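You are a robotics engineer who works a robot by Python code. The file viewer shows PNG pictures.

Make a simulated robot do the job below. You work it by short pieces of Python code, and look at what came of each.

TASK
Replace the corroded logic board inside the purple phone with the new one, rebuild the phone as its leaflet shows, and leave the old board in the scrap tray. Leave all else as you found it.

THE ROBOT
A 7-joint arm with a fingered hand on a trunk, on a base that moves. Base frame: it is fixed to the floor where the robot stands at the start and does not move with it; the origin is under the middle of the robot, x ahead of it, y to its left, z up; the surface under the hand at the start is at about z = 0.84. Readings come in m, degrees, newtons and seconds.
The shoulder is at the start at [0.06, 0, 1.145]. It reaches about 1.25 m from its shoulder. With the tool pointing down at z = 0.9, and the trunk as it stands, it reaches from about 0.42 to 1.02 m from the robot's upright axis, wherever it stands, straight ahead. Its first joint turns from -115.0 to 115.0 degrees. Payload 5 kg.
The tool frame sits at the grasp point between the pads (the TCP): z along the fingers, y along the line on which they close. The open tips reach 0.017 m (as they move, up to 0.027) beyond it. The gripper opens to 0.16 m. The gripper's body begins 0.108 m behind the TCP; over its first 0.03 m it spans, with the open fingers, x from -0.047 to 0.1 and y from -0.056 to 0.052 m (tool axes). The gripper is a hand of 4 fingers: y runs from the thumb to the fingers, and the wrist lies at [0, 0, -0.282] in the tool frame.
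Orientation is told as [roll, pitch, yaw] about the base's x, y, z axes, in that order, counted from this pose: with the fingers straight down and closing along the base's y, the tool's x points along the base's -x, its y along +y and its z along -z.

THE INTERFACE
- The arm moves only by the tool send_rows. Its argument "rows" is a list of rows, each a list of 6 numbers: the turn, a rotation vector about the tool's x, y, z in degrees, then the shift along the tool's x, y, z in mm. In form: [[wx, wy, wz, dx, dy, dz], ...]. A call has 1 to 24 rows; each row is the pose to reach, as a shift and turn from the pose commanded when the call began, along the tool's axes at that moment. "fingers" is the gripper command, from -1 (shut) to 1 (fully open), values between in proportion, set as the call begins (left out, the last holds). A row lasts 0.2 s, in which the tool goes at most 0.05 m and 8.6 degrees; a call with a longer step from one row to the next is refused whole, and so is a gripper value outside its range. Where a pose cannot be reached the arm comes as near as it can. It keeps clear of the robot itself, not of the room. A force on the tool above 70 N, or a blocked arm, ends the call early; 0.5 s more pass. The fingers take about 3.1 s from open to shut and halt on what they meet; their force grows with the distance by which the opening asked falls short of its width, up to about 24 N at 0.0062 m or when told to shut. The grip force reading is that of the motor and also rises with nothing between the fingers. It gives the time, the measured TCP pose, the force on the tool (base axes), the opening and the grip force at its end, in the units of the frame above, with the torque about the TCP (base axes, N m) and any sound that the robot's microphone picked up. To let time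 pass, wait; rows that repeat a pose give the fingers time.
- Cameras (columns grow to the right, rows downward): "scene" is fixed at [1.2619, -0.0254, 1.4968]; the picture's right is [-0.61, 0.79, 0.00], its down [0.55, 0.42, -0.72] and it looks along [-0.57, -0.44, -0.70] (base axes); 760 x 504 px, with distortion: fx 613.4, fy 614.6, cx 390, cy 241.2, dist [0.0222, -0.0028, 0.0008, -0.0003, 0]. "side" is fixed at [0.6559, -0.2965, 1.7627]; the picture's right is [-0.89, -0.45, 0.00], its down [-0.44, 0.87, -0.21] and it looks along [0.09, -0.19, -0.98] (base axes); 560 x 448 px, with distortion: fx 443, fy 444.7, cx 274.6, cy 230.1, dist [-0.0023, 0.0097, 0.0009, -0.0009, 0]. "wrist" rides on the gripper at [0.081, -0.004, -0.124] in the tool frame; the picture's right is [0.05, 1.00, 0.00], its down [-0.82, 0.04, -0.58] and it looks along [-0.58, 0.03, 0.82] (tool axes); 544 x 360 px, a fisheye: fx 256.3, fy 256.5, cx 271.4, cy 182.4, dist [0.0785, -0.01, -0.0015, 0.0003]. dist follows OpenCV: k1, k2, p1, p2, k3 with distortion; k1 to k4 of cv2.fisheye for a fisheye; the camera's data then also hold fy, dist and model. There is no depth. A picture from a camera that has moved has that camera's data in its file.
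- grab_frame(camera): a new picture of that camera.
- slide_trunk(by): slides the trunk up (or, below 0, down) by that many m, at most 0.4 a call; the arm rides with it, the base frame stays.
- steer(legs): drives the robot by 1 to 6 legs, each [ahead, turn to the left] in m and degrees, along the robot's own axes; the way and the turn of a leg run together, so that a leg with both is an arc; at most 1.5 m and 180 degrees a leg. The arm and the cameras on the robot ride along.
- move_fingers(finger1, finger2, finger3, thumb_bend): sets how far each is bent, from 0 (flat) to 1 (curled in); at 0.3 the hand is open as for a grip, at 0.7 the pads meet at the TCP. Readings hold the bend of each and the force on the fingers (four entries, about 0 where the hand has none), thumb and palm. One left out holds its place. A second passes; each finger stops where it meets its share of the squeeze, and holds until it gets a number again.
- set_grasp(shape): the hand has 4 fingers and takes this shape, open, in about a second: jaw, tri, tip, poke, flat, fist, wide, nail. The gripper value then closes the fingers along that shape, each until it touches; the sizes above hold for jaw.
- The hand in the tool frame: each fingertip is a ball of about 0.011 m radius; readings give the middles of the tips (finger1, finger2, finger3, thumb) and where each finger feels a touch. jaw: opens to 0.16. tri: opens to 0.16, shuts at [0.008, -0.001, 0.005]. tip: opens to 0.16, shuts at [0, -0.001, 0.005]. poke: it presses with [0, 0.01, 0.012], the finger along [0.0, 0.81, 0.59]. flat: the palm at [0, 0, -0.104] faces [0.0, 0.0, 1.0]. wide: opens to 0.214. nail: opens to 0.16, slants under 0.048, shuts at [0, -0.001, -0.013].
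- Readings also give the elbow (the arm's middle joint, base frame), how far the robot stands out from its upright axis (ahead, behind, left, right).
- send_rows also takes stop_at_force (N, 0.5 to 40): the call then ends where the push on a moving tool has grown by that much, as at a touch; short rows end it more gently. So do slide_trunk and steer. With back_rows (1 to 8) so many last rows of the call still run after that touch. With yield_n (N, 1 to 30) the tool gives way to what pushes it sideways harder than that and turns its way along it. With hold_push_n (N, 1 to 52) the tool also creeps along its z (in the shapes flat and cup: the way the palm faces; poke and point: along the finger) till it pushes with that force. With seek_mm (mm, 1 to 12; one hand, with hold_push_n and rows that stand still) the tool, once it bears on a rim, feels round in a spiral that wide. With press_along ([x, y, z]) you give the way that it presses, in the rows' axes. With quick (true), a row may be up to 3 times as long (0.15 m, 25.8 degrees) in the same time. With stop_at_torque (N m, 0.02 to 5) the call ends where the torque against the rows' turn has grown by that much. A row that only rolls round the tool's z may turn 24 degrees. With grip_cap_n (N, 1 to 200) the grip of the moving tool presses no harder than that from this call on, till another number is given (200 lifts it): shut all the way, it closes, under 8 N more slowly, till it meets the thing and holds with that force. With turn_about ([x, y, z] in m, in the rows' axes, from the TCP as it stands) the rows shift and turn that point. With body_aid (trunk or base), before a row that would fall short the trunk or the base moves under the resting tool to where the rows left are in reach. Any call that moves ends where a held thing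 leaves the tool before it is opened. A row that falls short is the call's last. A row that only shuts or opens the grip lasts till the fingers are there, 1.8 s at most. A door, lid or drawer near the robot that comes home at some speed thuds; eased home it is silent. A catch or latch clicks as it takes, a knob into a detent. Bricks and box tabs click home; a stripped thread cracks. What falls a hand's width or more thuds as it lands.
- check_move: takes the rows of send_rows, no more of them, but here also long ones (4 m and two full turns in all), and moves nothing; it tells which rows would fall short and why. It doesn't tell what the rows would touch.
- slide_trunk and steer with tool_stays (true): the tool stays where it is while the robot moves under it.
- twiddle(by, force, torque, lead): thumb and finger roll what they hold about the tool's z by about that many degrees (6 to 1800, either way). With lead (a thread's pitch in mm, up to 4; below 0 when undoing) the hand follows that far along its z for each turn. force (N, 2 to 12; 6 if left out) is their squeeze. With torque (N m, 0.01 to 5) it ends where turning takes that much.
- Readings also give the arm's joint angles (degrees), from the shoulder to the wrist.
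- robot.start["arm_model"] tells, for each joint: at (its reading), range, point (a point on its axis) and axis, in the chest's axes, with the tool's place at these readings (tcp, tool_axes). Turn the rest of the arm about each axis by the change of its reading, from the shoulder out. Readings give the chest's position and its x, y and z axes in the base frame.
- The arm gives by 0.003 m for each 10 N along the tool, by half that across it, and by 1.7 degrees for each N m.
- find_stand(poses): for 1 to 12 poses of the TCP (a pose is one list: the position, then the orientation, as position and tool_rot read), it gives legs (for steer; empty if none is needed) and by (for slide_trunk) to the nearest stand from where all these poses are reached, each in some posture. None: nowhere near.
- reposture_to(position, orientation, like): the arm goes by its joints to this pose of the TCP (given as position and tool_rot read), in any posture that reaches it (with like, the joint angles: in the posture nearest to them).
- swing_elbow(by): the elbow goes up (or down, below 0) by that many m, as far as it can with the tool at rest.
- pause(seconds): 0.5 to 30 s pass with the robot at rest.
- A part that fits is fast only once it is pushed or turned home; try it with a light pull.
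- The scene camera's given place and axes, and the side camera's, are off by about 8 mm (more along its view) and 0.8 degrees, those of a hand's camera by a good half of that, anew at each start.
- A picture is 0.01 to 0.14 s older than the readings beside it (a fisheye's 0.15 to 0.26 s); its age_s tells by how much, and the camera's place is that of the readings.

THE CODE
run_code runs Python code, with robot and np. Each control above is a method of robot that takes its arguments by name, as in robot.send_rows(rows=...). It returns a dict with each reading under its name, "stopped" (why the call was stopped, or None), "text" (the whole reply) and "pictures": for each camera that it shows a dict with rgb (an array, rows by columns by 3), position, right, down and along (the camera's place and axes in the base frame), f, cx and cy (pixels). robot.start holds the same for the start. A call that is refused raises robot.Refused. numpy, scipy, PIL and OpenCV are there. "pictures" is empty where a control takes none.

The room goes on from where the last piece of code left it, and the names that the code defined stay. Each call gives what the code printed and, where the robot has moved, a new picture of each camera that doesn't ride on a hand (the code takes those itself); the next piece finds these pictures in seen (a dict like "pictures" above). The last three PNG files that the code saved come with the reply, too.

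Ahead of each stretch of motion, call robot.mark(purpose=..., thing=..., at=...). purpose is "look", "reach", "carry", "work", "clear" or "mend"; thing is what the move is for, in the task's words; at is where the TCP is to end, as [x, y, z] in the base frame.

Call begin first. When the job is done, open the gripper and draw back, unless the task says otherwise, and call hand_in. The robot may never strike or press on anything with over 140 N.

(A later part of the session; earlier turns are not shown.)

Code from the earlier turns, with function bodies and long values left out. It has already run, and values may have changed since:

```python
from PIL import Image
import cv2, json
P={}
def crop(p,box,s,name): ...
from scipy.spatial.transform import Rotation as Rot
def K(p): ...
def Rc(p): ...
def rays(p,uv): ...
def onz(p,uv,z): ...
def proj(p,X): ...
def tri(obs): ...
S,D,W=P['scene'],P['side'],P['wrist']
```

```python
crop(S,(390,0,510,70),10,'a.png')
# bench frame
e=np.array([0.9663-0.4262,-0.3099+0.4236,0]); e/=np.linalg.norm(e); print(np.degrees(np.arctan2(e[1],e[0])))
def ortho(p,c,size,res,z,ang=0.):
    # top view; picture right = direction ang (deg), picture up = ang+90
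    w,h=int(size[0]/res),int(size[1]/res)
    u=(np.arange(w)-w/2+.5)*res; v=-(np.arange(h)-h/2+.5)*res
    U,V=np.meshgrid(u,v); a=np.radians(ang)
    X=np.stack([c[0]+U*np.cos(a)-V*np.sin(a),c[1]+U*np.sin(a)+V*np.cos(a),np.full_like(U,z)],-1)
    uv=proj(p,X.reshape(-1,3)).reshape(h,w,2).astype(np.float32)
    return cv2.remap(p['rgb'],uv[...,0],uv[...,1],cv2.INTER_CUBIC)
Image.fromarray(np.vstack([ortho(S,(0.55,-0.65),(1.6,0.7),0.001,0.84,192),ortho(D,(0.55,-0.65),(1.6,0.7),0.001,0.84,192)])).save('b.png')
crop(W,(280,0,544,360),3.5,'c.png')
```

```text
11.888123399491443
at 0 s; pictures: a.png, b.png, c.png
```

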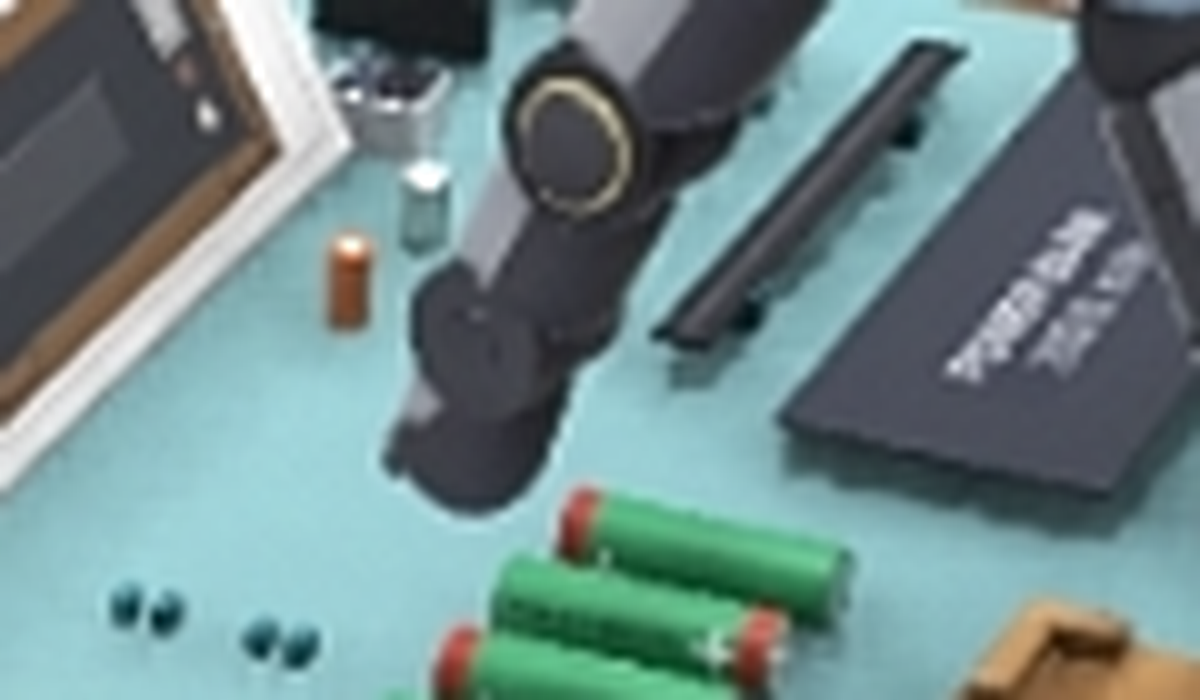

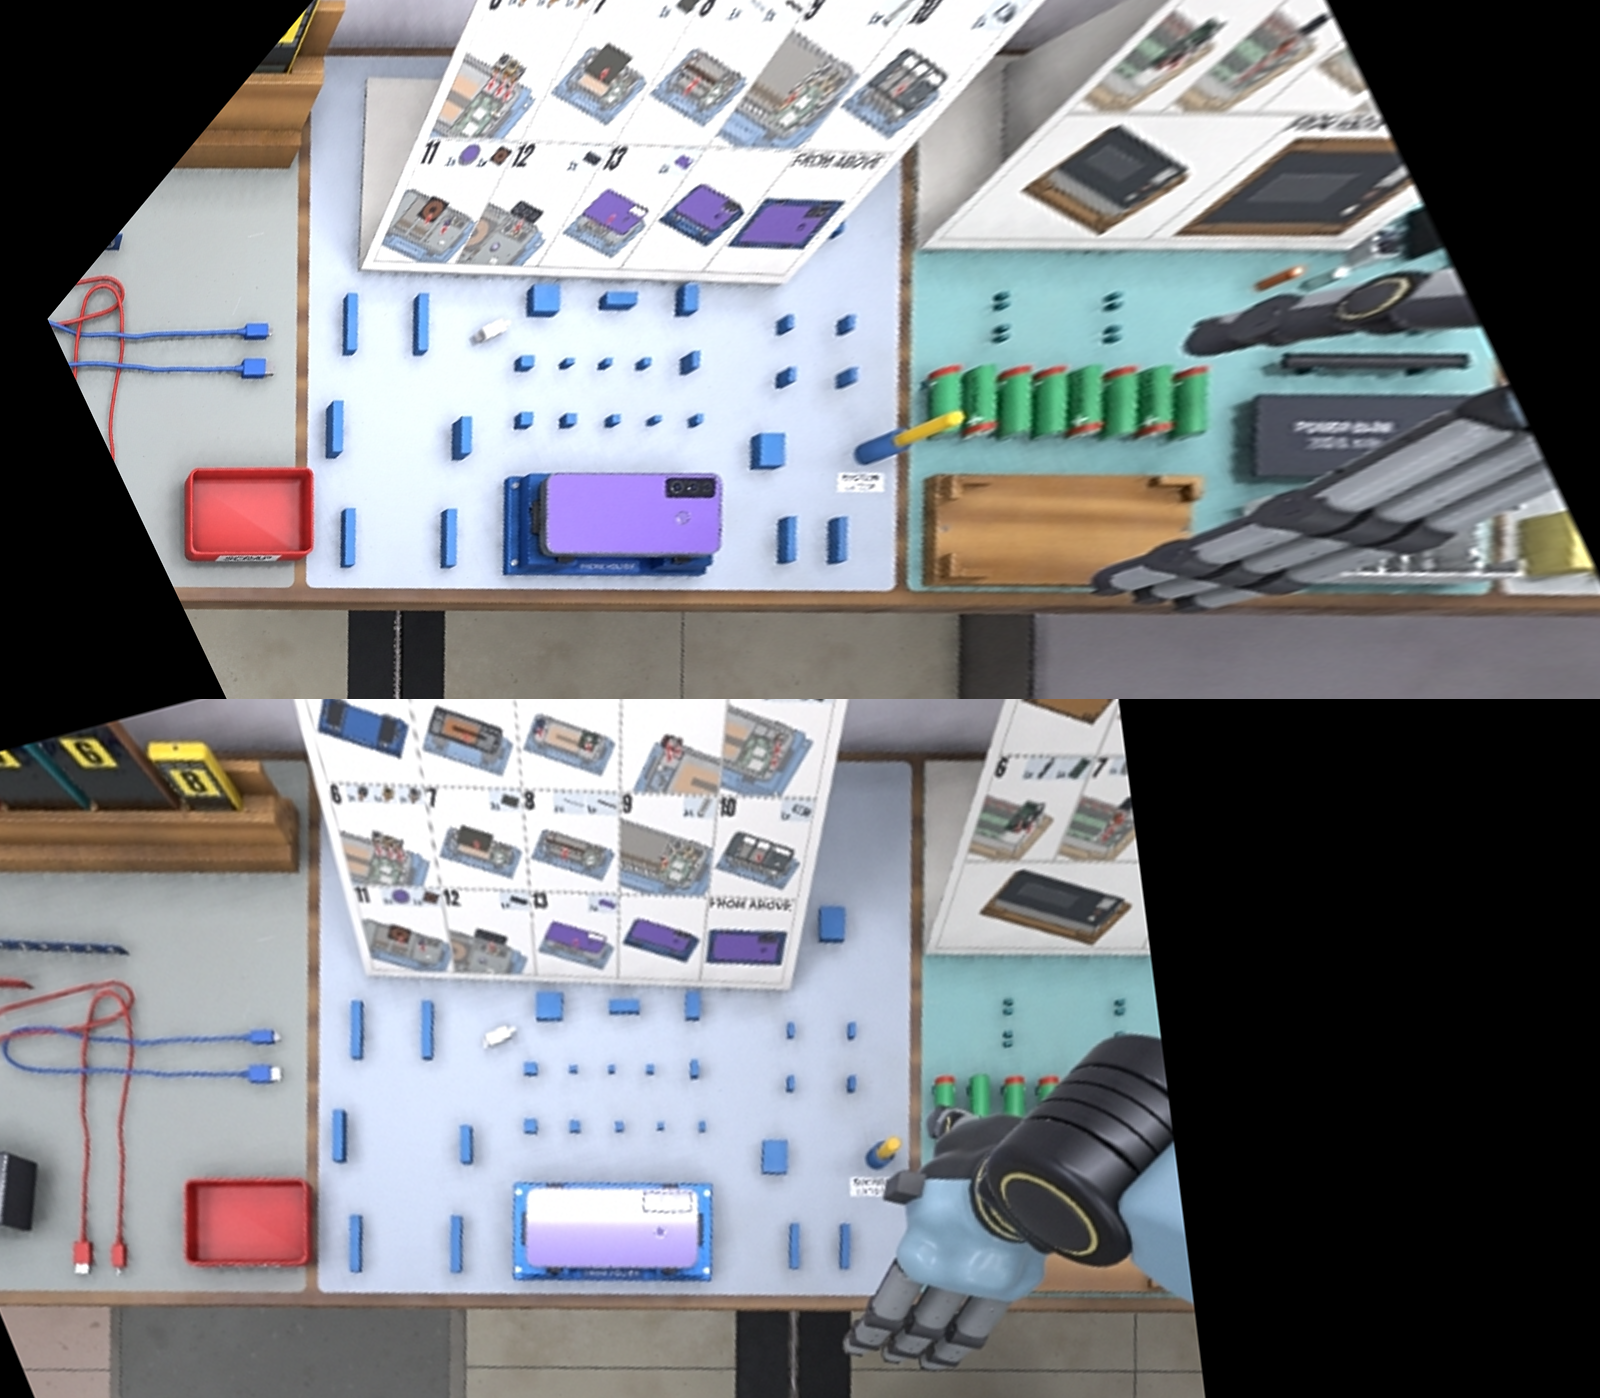

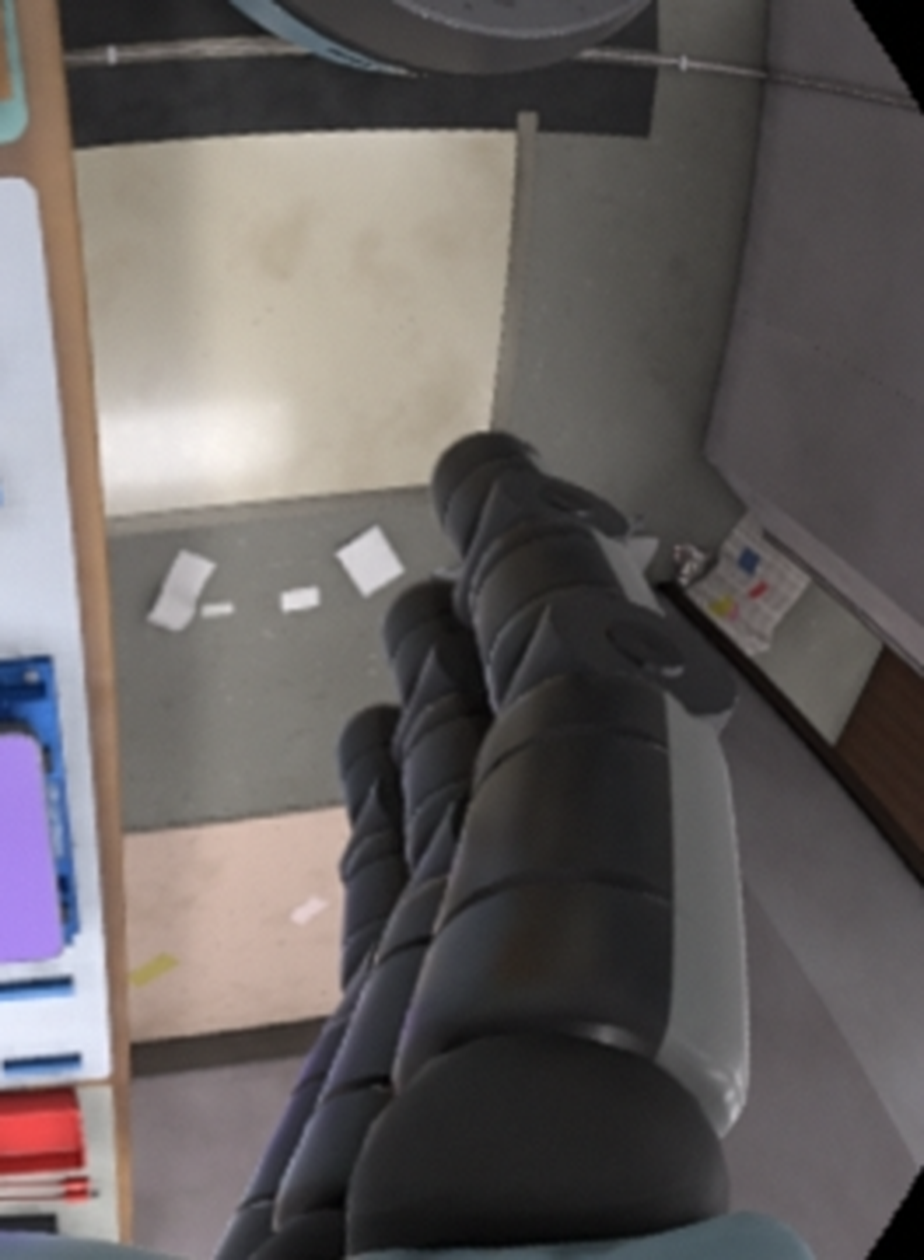

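```python
R0=np.diag([-1.,1,-1])
def Rrpy(rpy): return Rot.from_euler('xyz',rpy,degrees=True).as_matrix()@R0
def rpyR(R): return Rot.from_matrix(R@R0).as_euler('xyz',degrees=True)
last=robot.grab_frame(camera='wrist'); print(last.keys())
ST=dict(robot.start)
def cur(): return np.array(ST['position'],float),Rrpy(ST['tool_rot'])
LOG=[]
def upd(r,show=True):
    for k in r:
        if k!='pictures': ST[k]=r[k]
    LOG.append({k:v for k,v in r.items() if k!='pictures'})
    if show:
        print('t',r.get('clock'),'pos',r.get('position'),'rot',r.get('tool_rot'),'F',r.get('force'),'T',r.get('ft_torque'),'w',r.get('width'),'ff',r.get('finger_force'),'stop',r.get('stopped'))
        known=('clock','position','tool_rot','force','ft_torque','width','finger_force','shape','bend','finger forces','fingertips','joint angles','elbow','trunk travel','robot x','stands out','chest ','at ')
        for l in r['text'].split('\n'):
            if l and not l.startswith(known): print('   >>',l)
    return r
def rowsfor(poses,base=None):
    p0,Q0=base if base is not None else cur()
    return [list(map(float,np.r_[Rot.from_matrix(Q0.T@Q).as_rotvec(degrees=True),Q0.T@(np.asarray(p)-p0)*1000])) for p,Q in poses]
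def path(way,Q1=None,step=0.04,astep=7.5,blend=0.03,nmin=1,start=None,ease=True,rotspan=(0,1)):
    # polyline with rounded corners, eased; orientation turned along the way
    p0,Q0=start if start is not None else cur(); Q1=Q0 if Q1 is None else Q1
    pts=[p0]+[np.asarray(w,float) for w in way]; dense=[pts[0]]
    for i in range(1,len(pts)-1):
        a,b,c=pts[i-1:i+2]; la,lc=np.linalg.norm(a-b),np.linalg.norm(c-b)
        if la<1e-6 or lc<1e-6: continue
        A=b+(a-b)/la*min(blend,la/2); C=b+(c-b)/lc*min(blend,lc/2)
        for t in np.linspace(0,1,12): dense.append((1-t)**2*A+2*t*(1-t)*b+t*t*C)
    dense.append(pts[-1]); dense=np.array(dense); s=np.r_[0,np.cumsum(np.linalg.norm(np.diff(dense,axis=0),axis=1))]
    rv=Rot.from_matrix(Q1@Q0.T).as_rotvec(); ang=np.degrees(np.linalg.norm(rv))
    for n in range(nmin,200):
        t=np.arange(0,n+1)/n
        f=t-0.6*np.sin(2*np.pi*t)/(2*np.pi) if (ease and n>2) else t
        g=np.clip((f-rotspan[0])/(rotspan[1]-rotspan[0]),0,1)
        if np.diff(f).max()*s[-1]<=step+1e-9 and np.diff(g).max()*ang<=astep: break
    return [(np.array([np.interp(fi*s[-1],s,dense[:,k]) for k in range(3)]) if s[-1]>1e-9 else p0,Rot.from_rotvec(rv*gi).as_matrix()@Q0) for fi,gi in zip(f[1:],g[1:])]
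def run(poses,show=True,**kw):
    base=cur(); r=None
    for i in range(0,len(poses),24):
        ch=poses[i:i+24]
        r=upd(robot.send_rows(rows=rowsfor(ch,base),**kw),show); base=ch[-1]
        if r['stopped']: break
    return r
def check(poses):
    print(robot.check_move(rows=rowsfor(poses))['text'])
ANG=11.9
def uvz(u,v,z): 
    a=np.radians(ANG); return np.array([u*np.cos(a)+v*np.sin(a),u*np.sin(a)-v*np.cos(a),z])
def touv(p):
    p=np.asarray(p,float); a=np.radians(ANG); return np.stack([p[...,0]*np.cos(a)+p[...,1]*np.sin(a),p[...,0]*np.sin(a)-p[...,1]*np.cos(a),p[...,2]],-1)
p,Q=cur(); CAMT=Q.T@(W['position']-p); CAMR=Q.T@Rc(W); print(CAMT,CAMR,touv(p))
def camat(p,Q):
    c=dict(W); c['position']=p+Q@CAMT; M=Q@CAMR; c['right'],c['down'],c['along']=M.T; return c
def Qt(yaw,tilt=0,side=0):
    # tilt>0 raises the camera's view; about tool y
    return Rrpy([0,0,yaw])@Rot.from_euler('yx',[-tilt,side],degrees=True).as_matrix()
pA=uvz(0.30,0.50,1.28); QA=Qt(-78,12)
c=camat(pA,QA); print(c['position'],c['along'],rpyR(QA))
im=W['rgb'].copy()
for u in np.arange(-1.2,2.01,0.2):
    uv=proj(c,[uvz(u,v,0.84) for v in np.linspace(0.48,1.03,10)]); cv2.polylines(im,[uv.astype(np.int32)],False,(255,0,0),1); cv2.putText(im,'%.1f'%u,tuple(uv[0].astype(int)),0,0.3,(255,255,0))
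crop(im,(0,0,544,360),2,'a.png')
check([(pA,QA)])
```

```text
dict_keys(['stopped', 'text', 'taken', 'pictures'])
[ 0.081  -0.0037 -0.125 ] [[ 0.0509 -0.8157 -0.5763]
 [ 0.9987  0.0414  0.0295]
 [-0.0002 -0.577   0.8167]] [0.3513 0.5321 1.0301]
[ 0.3712 -0.3253  1.3854] [ 0.1814 -0.7113 -0.6791] [  0. -12. -78.]
every row is in reach
fingertips at the last pose, as now bent (base frame): [[0.48, -0.379, 1.266], [0.487, -0.408, 1.273], [0.493, -0.436, 1.279], [0.308, -0.445, 1.276]]
at 0 s; pictures: scene, side, a.png
```

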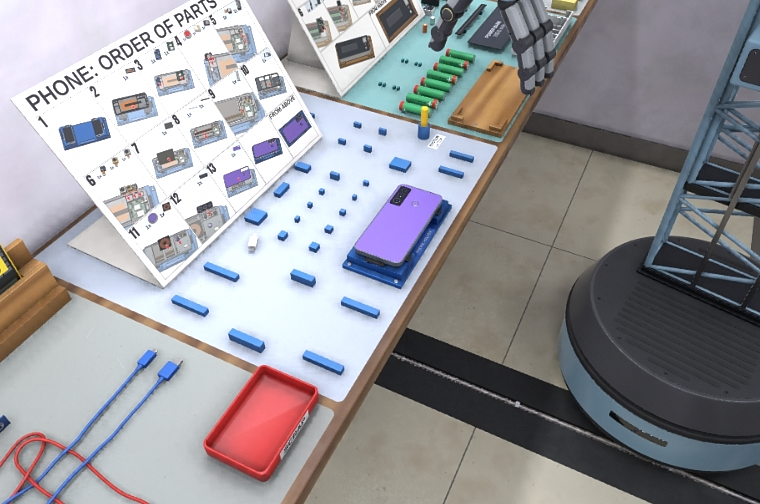

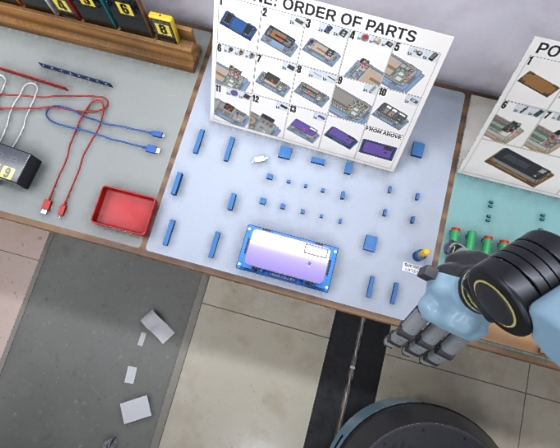

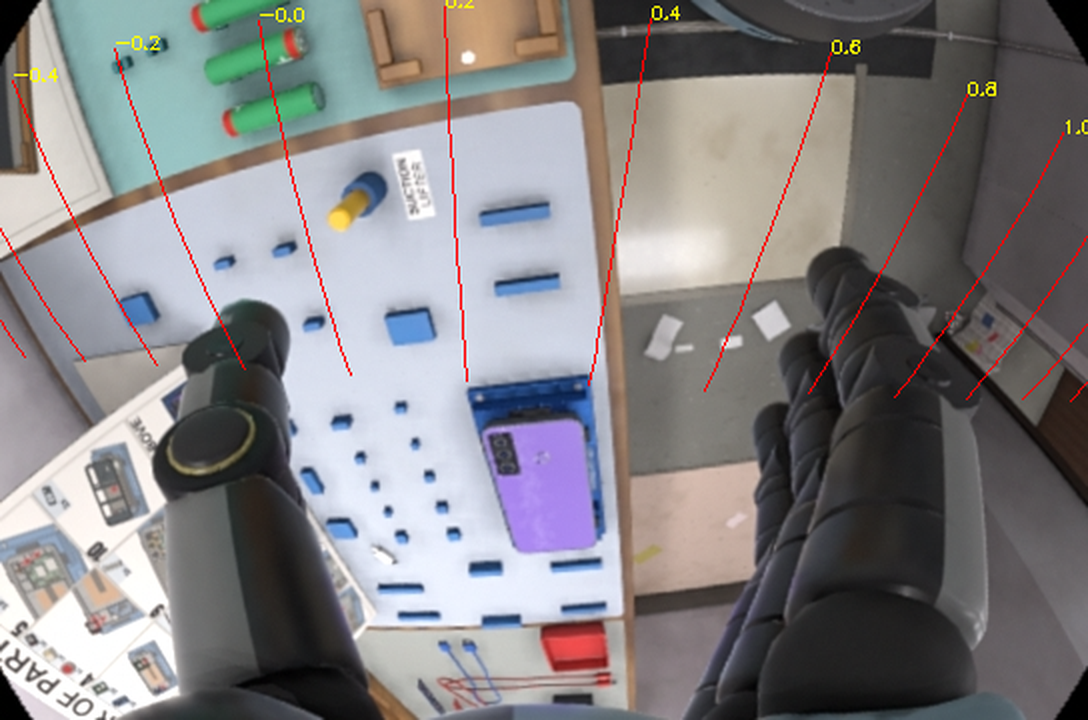

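```python
def wr(name=None,s=2.4):
    p=robot.grab_frame(camera='wrist')['pictures']['wrist']; p['tcp']=cur(); WP.append(p)
    if name: crop(p,(0,0,544,360),s,name)
    return p
WP=[W]; W['tcp']=cur()
pA=uvz(0.25,0.53,1.25); QA=Qt(-92,12)
robot.mark(purpose='look',thing='new logic board',at=list(pA))
run(path([pA],QA,step=0.045,astep=8.4))
print(ST['joint angles'])
w1=wr('a.png',2.8)
```

```text
t 4.7 pos [0.3548, -0.465, 1.2489] rot [-0.1, -12.2, -92.2] F [-1.0, 0.1, 0.6] T [-0.02, 0.0, 0.04] w 0.16 ff 0.1 stop None
   >> joints allow a turn about the tool's z of: [220.0, -120.0]
[67.2, -0.3, 16.3, 110.5, -10.3, 60.4, -44.5]
at 5 s; pictures: scene, side, a.png
```

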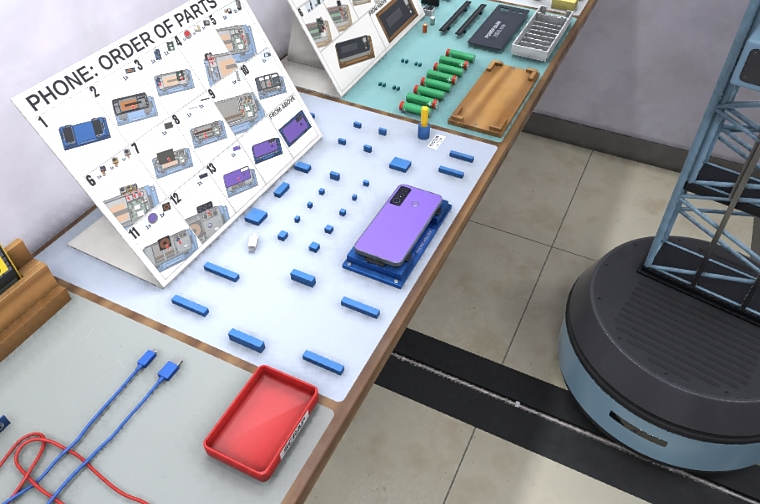

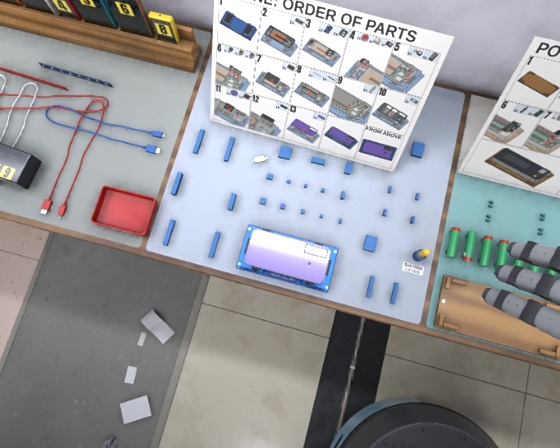

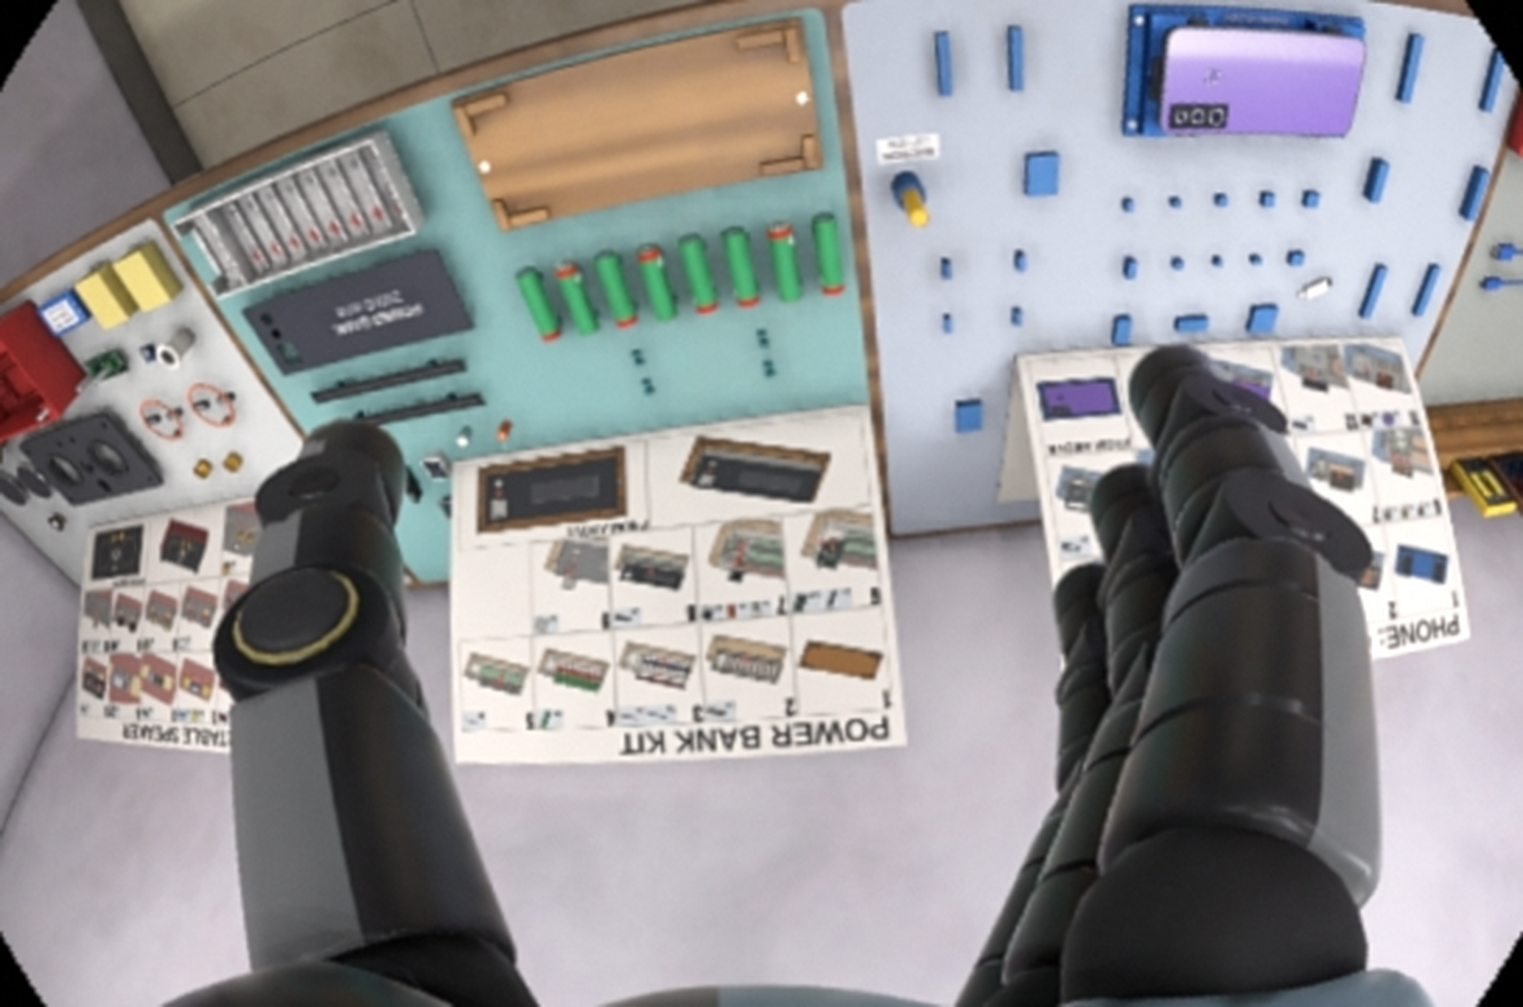

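```python
Image.fromarray(ortho(w1,uvz(-0.35,0.75,0),(1.0,0.6),0.0007,0.85,ANG+180)).save('a.png')
# rectify the leaflet from both fixed cameras
for n,o in dict(BL=[(S,(163.5,288.5)),(D,(210.3,120.6))],BR=[(S,(322.5,136.5)),(D,(393.6,172))],TR=[(D,(454.4,36.8)),(w1,(379,237.5))]).items(): print(n,tri(o),touv(tri(o)[0]))
print(touv(onz(w1,[[346,148],[372,62],[37,130]],0.85)))
crop(S,(95,20,275,130),8,'b.png')
```

```text
BL (array([ 0.9928, -0.6376,  0.8316]), [array([3. , 0.9]), array([-0.4, -1.9])]) [0.8399 0.8286 0.8316]
BR (array([ 0.5714, -0.7127,  0.8322]), [array([1.9, 0.6]), array([-0.1, -1.7])]) [0.4121 0.8152 0.8322]
TR (array([ 0.6035, -0.8696,  1.0681]), [array([-7. ,  4.5]), array([-3.2,  4.4])]) [0.4112 0.9753 1.0681]
[[ 0.3751  0.8668  0.85  ]
 [ 0.433   0.6412  0.85  ]
 [-0.489   0.6067  0.85  ]]
at 5 s; pictures: a.png, b.png
```

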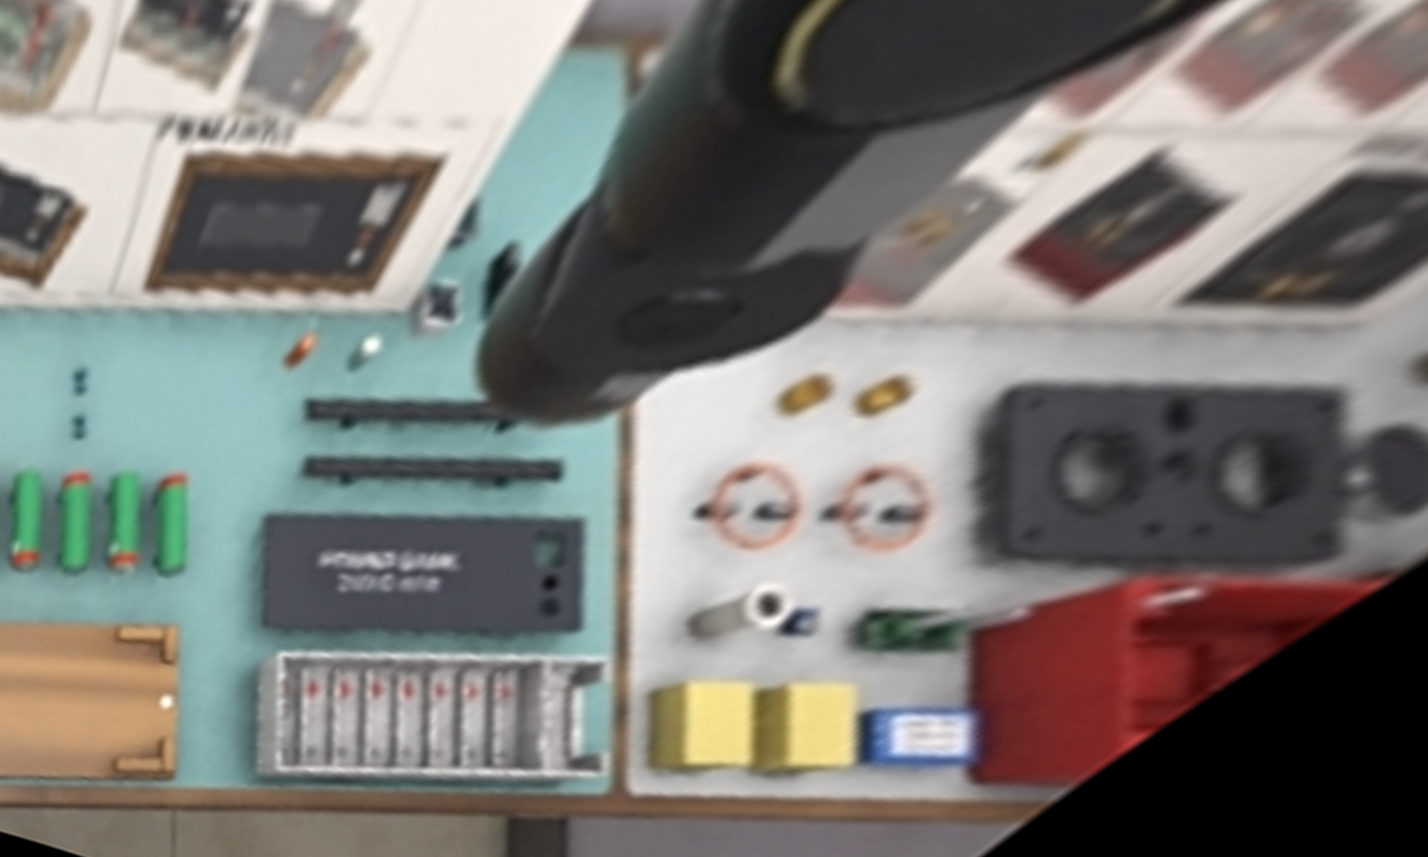

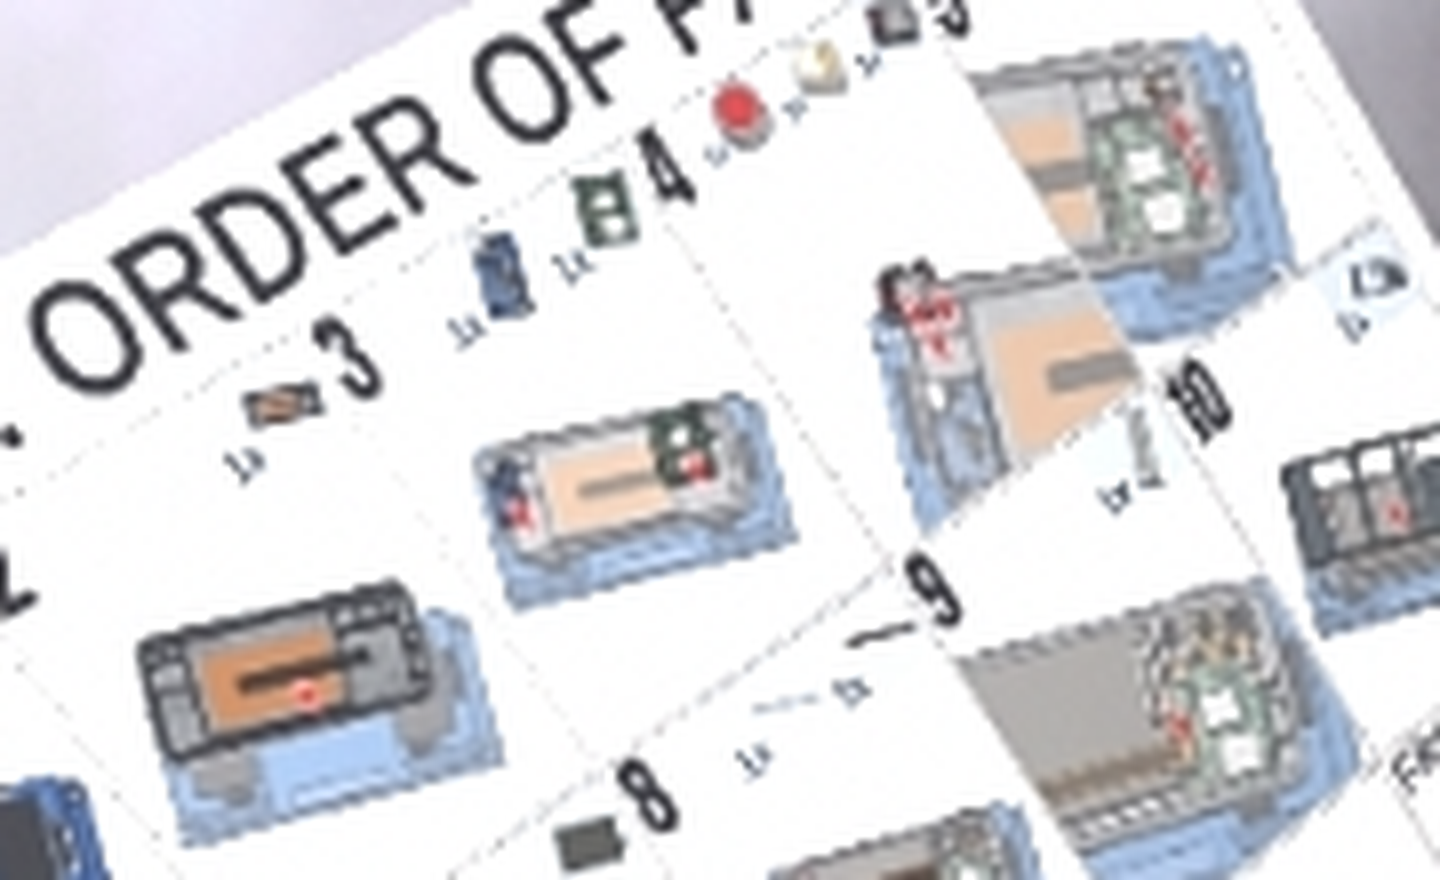

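```python
pB=uvz(0.98,0.47,1.22); QB=Qt(-12,20)
ps=path([pB],QB,step=0.049,astep=8.4); print(len(ps)); check(ps[2::3]+[ps[-1]])
robot.mark(purpose='look',thing='new logic board',at=list(pB))
ps=path([pB],QB,step=0.049,astep=8.4,ease=False)
run(ps)
print(ST['joint angles'])
w2=wr('a.png',2.8)
```

```text
24
would fall short: row 8, 9 (row 8: the arm is stretched; short by 0.042 m and 5.0 degrees; the last pose is in reach with the trunk moved by 0.1 m; with body_aid the robot looks for a place from which the rows are in reach)
fingertips at the last pose, as now bent (base frame): [[1.049, -0.161, 1.206], [1.076, -0.167, 1.216], [1.104, -0.173, 1.227], [1.038, -0.345, 1.218]]
t 8.9 pos [1.0201, -0.2668, 1.2243] rot [0.6, -19.7, -16.4] F [0.3, -0.2, 0.6] T [-0.03, -0.03, -0.02] w 0.16 ff 0.0 stop None
   >> out of reach, approached as far as the arm can: row 15 (row 15: the arm is stretched; short by 0.04 m and 4.0 degrees)
   >> joints allow a turn about the tool's z of: [260.0, -80.0]
[16.8, 64.8, 30.8, 11.1, -31.0, 86.1, -85.0]
at 9 s; pictures: scene, side, a.png
```

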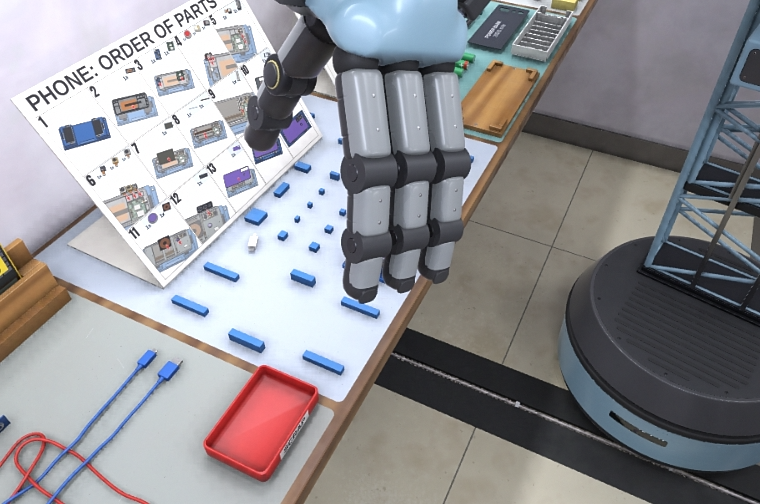

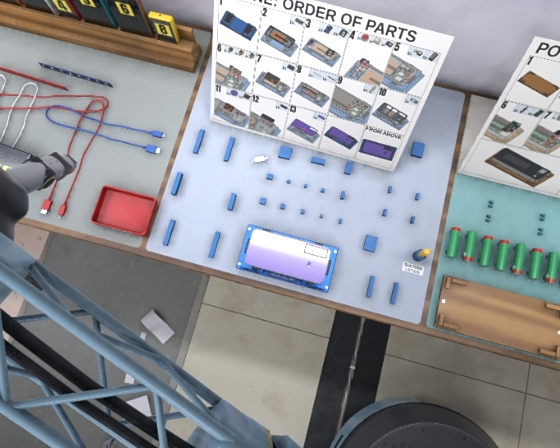

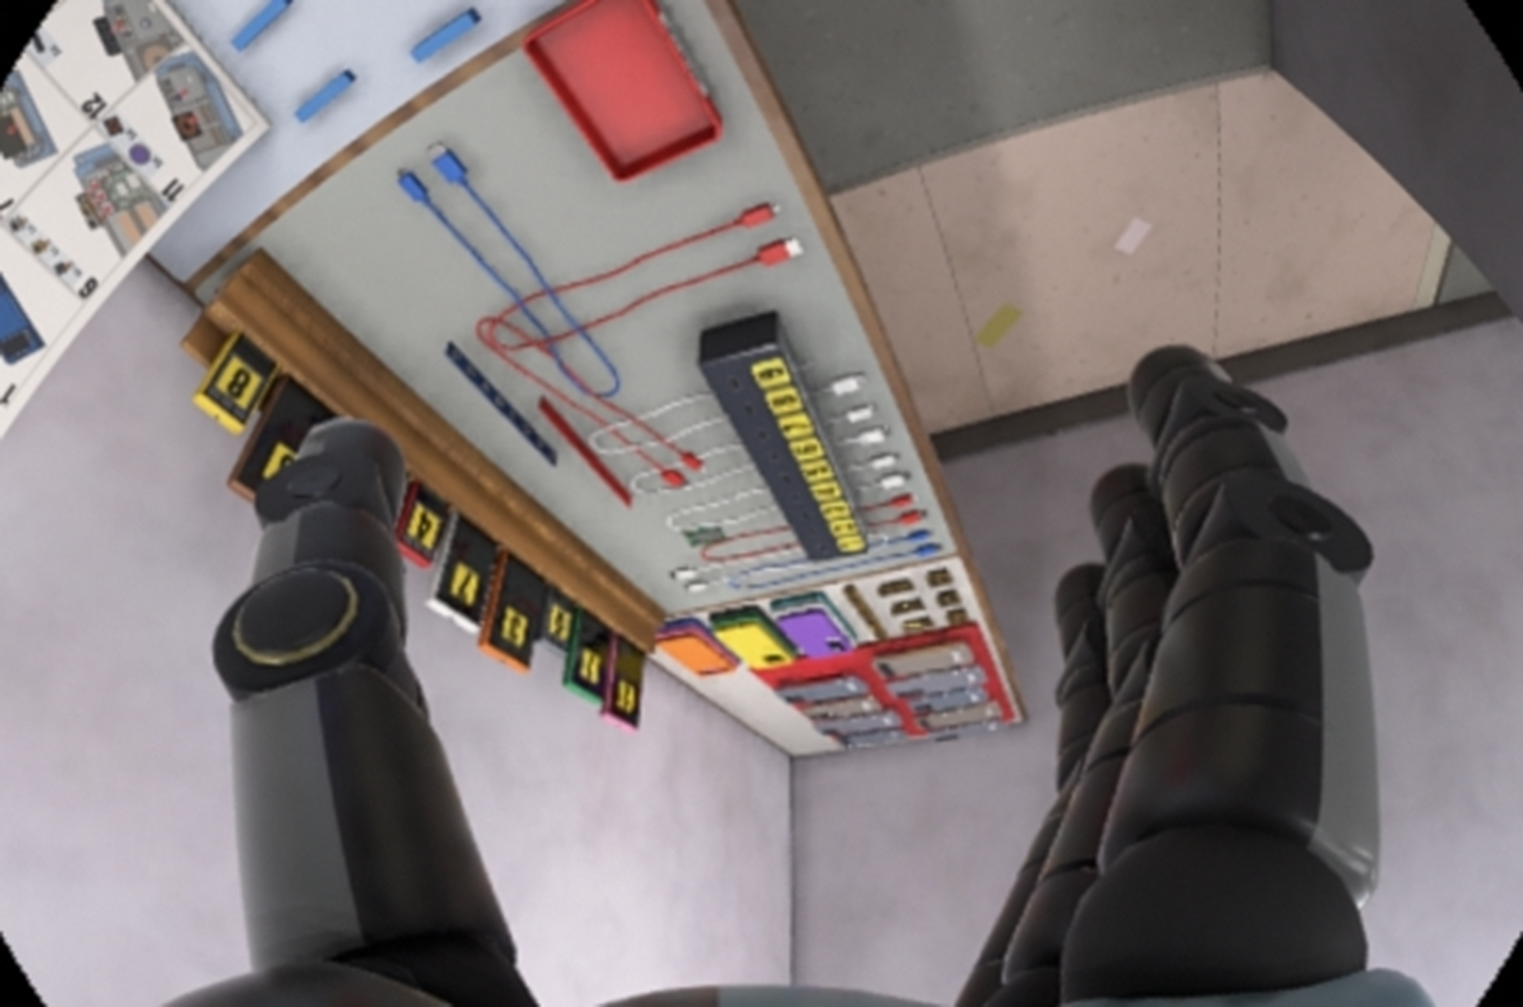

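```python
crop(w2,(215,150,305,225),14,'a.png')
b=onz(w2,[251,191.7],0.842)[0]; print(b,touv(b))
Image.fromarray(ortho(w2,uvz(1.6,0.75,0),(1.5,0.6),0.001,0.84,ANG+180)).save('b.png')
print(touv(onz(w2,[[333/1.0,158],[453,25],[535,105],[380,43]],0.0)))
print(ST['stands out'],ST['robot x, y, heading'],ST['chest position'])
```

```text
[ 1.5979 -0.4806  0.842 ] [1.4645 0.7997 0.842 ]
[[ 2.4289  0.6415  0.    ]
 [ 1.5962 -0.3019  0.    ]
 [ 2.4409 -1.1308  0.    ]
 [ 1.589   0.1378  0.    ]]
[1.089, 0.312, 0.35, 0.375] [0.0024, -0.0021, -0.1] [-0.0065, -0.0205, 1.1485]
at 9 s; pictures: a.png, b.png
```

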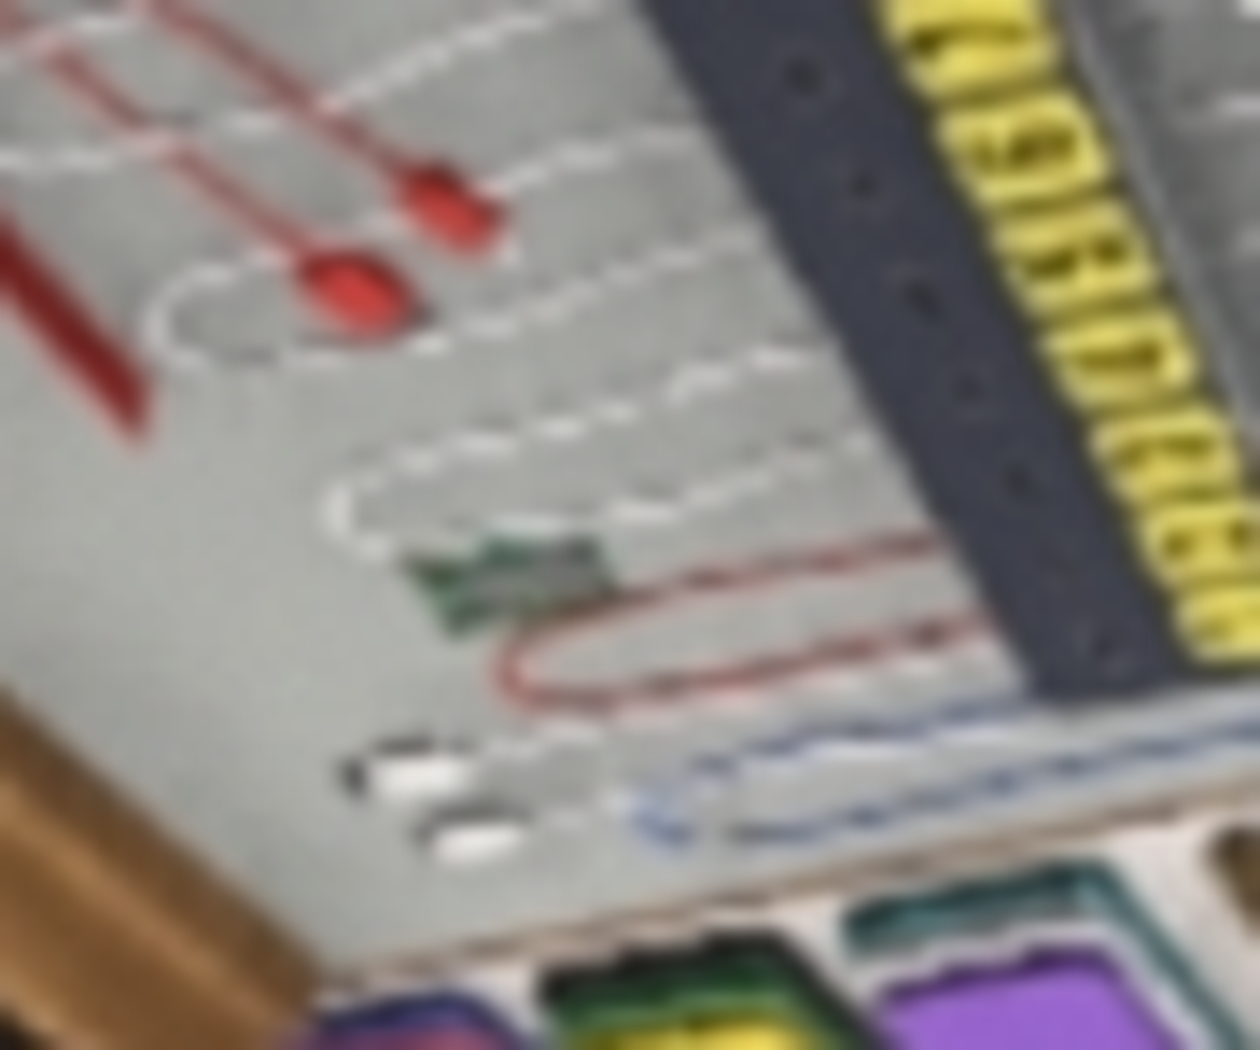

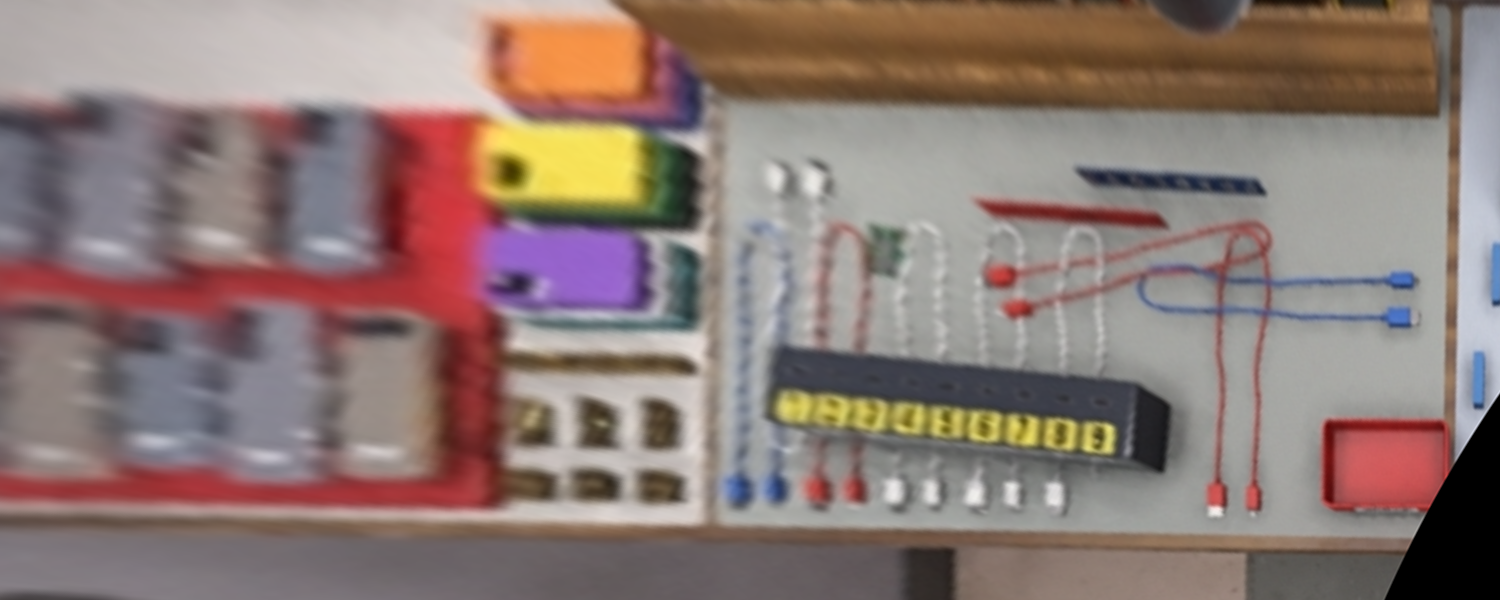

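```python
print(touv(onz(W,[[280+768/3.5,0],[280+760/3.5,200/3.5],[280+735/3.5,350/3.5],[280+705/3.5,455/3.5]],0.0)))
print('base rim',touv(onz(S,[[566,300],[560,345],[600,410],[680,465],[750,470]],0.05)))
def floor(p): 
    im=ortho(p,uvz(0.9,0.0,0),(3.0,1.6),0.002,0.0,ANG+180); return im
a=floor(W); b2=floor(w2)
for im in (a,b2):
    for u in np.arange(-0.5,2.5,0.25):
        x=int(750-(u-0.9)/0.002); cv2.line(im,(x,0),(x,800),(255,255,0),1); cv2.putText(im,'%.2f'%u,(x,15),0,0.5,(255,0,0))
    for v in np.arange(-0.75,0.8,0.25):
        y=int(400-v/0.002); cv2.line(im,(0,y),(1500,y),(255,255,0),1); cv2.putText(im,'%.2f'%v,(0,y),0,0.5,(255,0,0))
Image.fromarray(np.vstack([a,b2])).save('a.png')
poses=[list(uvz(1.465,0.80,0.86))+[0,0,-78],list(uvz(1.465,0.80,1.0))+[0,0,-78],list(uvz(0.33,0.64,0.89))+[0,0,-78],list(uvz(0.6,0.56,0.9))+[0,0,-78],list(uvz(0.85,0.54,0.87))+[0,0,-78]]
print(robot.find_stand(poses=[[float(x) for x in q] for q in poses])['text'])
```

```text
[[ 0.1867 -0.6145  0.    ]
 [ 0.4814 -0.6332  0.    ]
 [ 0.7222 -0.6328  0.    ]
 [ 0.9065 -0.6172  0.    ]]
base rim [[-0.1161  0.3309  0.05  ]
 [ 0.0589  0.3047  0.05  ]
 [ 0.2191  0.1576  0.05  ]
 [ 0.2849 -0.0492  0.05  ]
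 [ 0.2236 -0.2026  0.05  ]]
legs: [[0.975, 0.0]]
by: 0.0
at 9 s; pictures: scene, side, a.png
```

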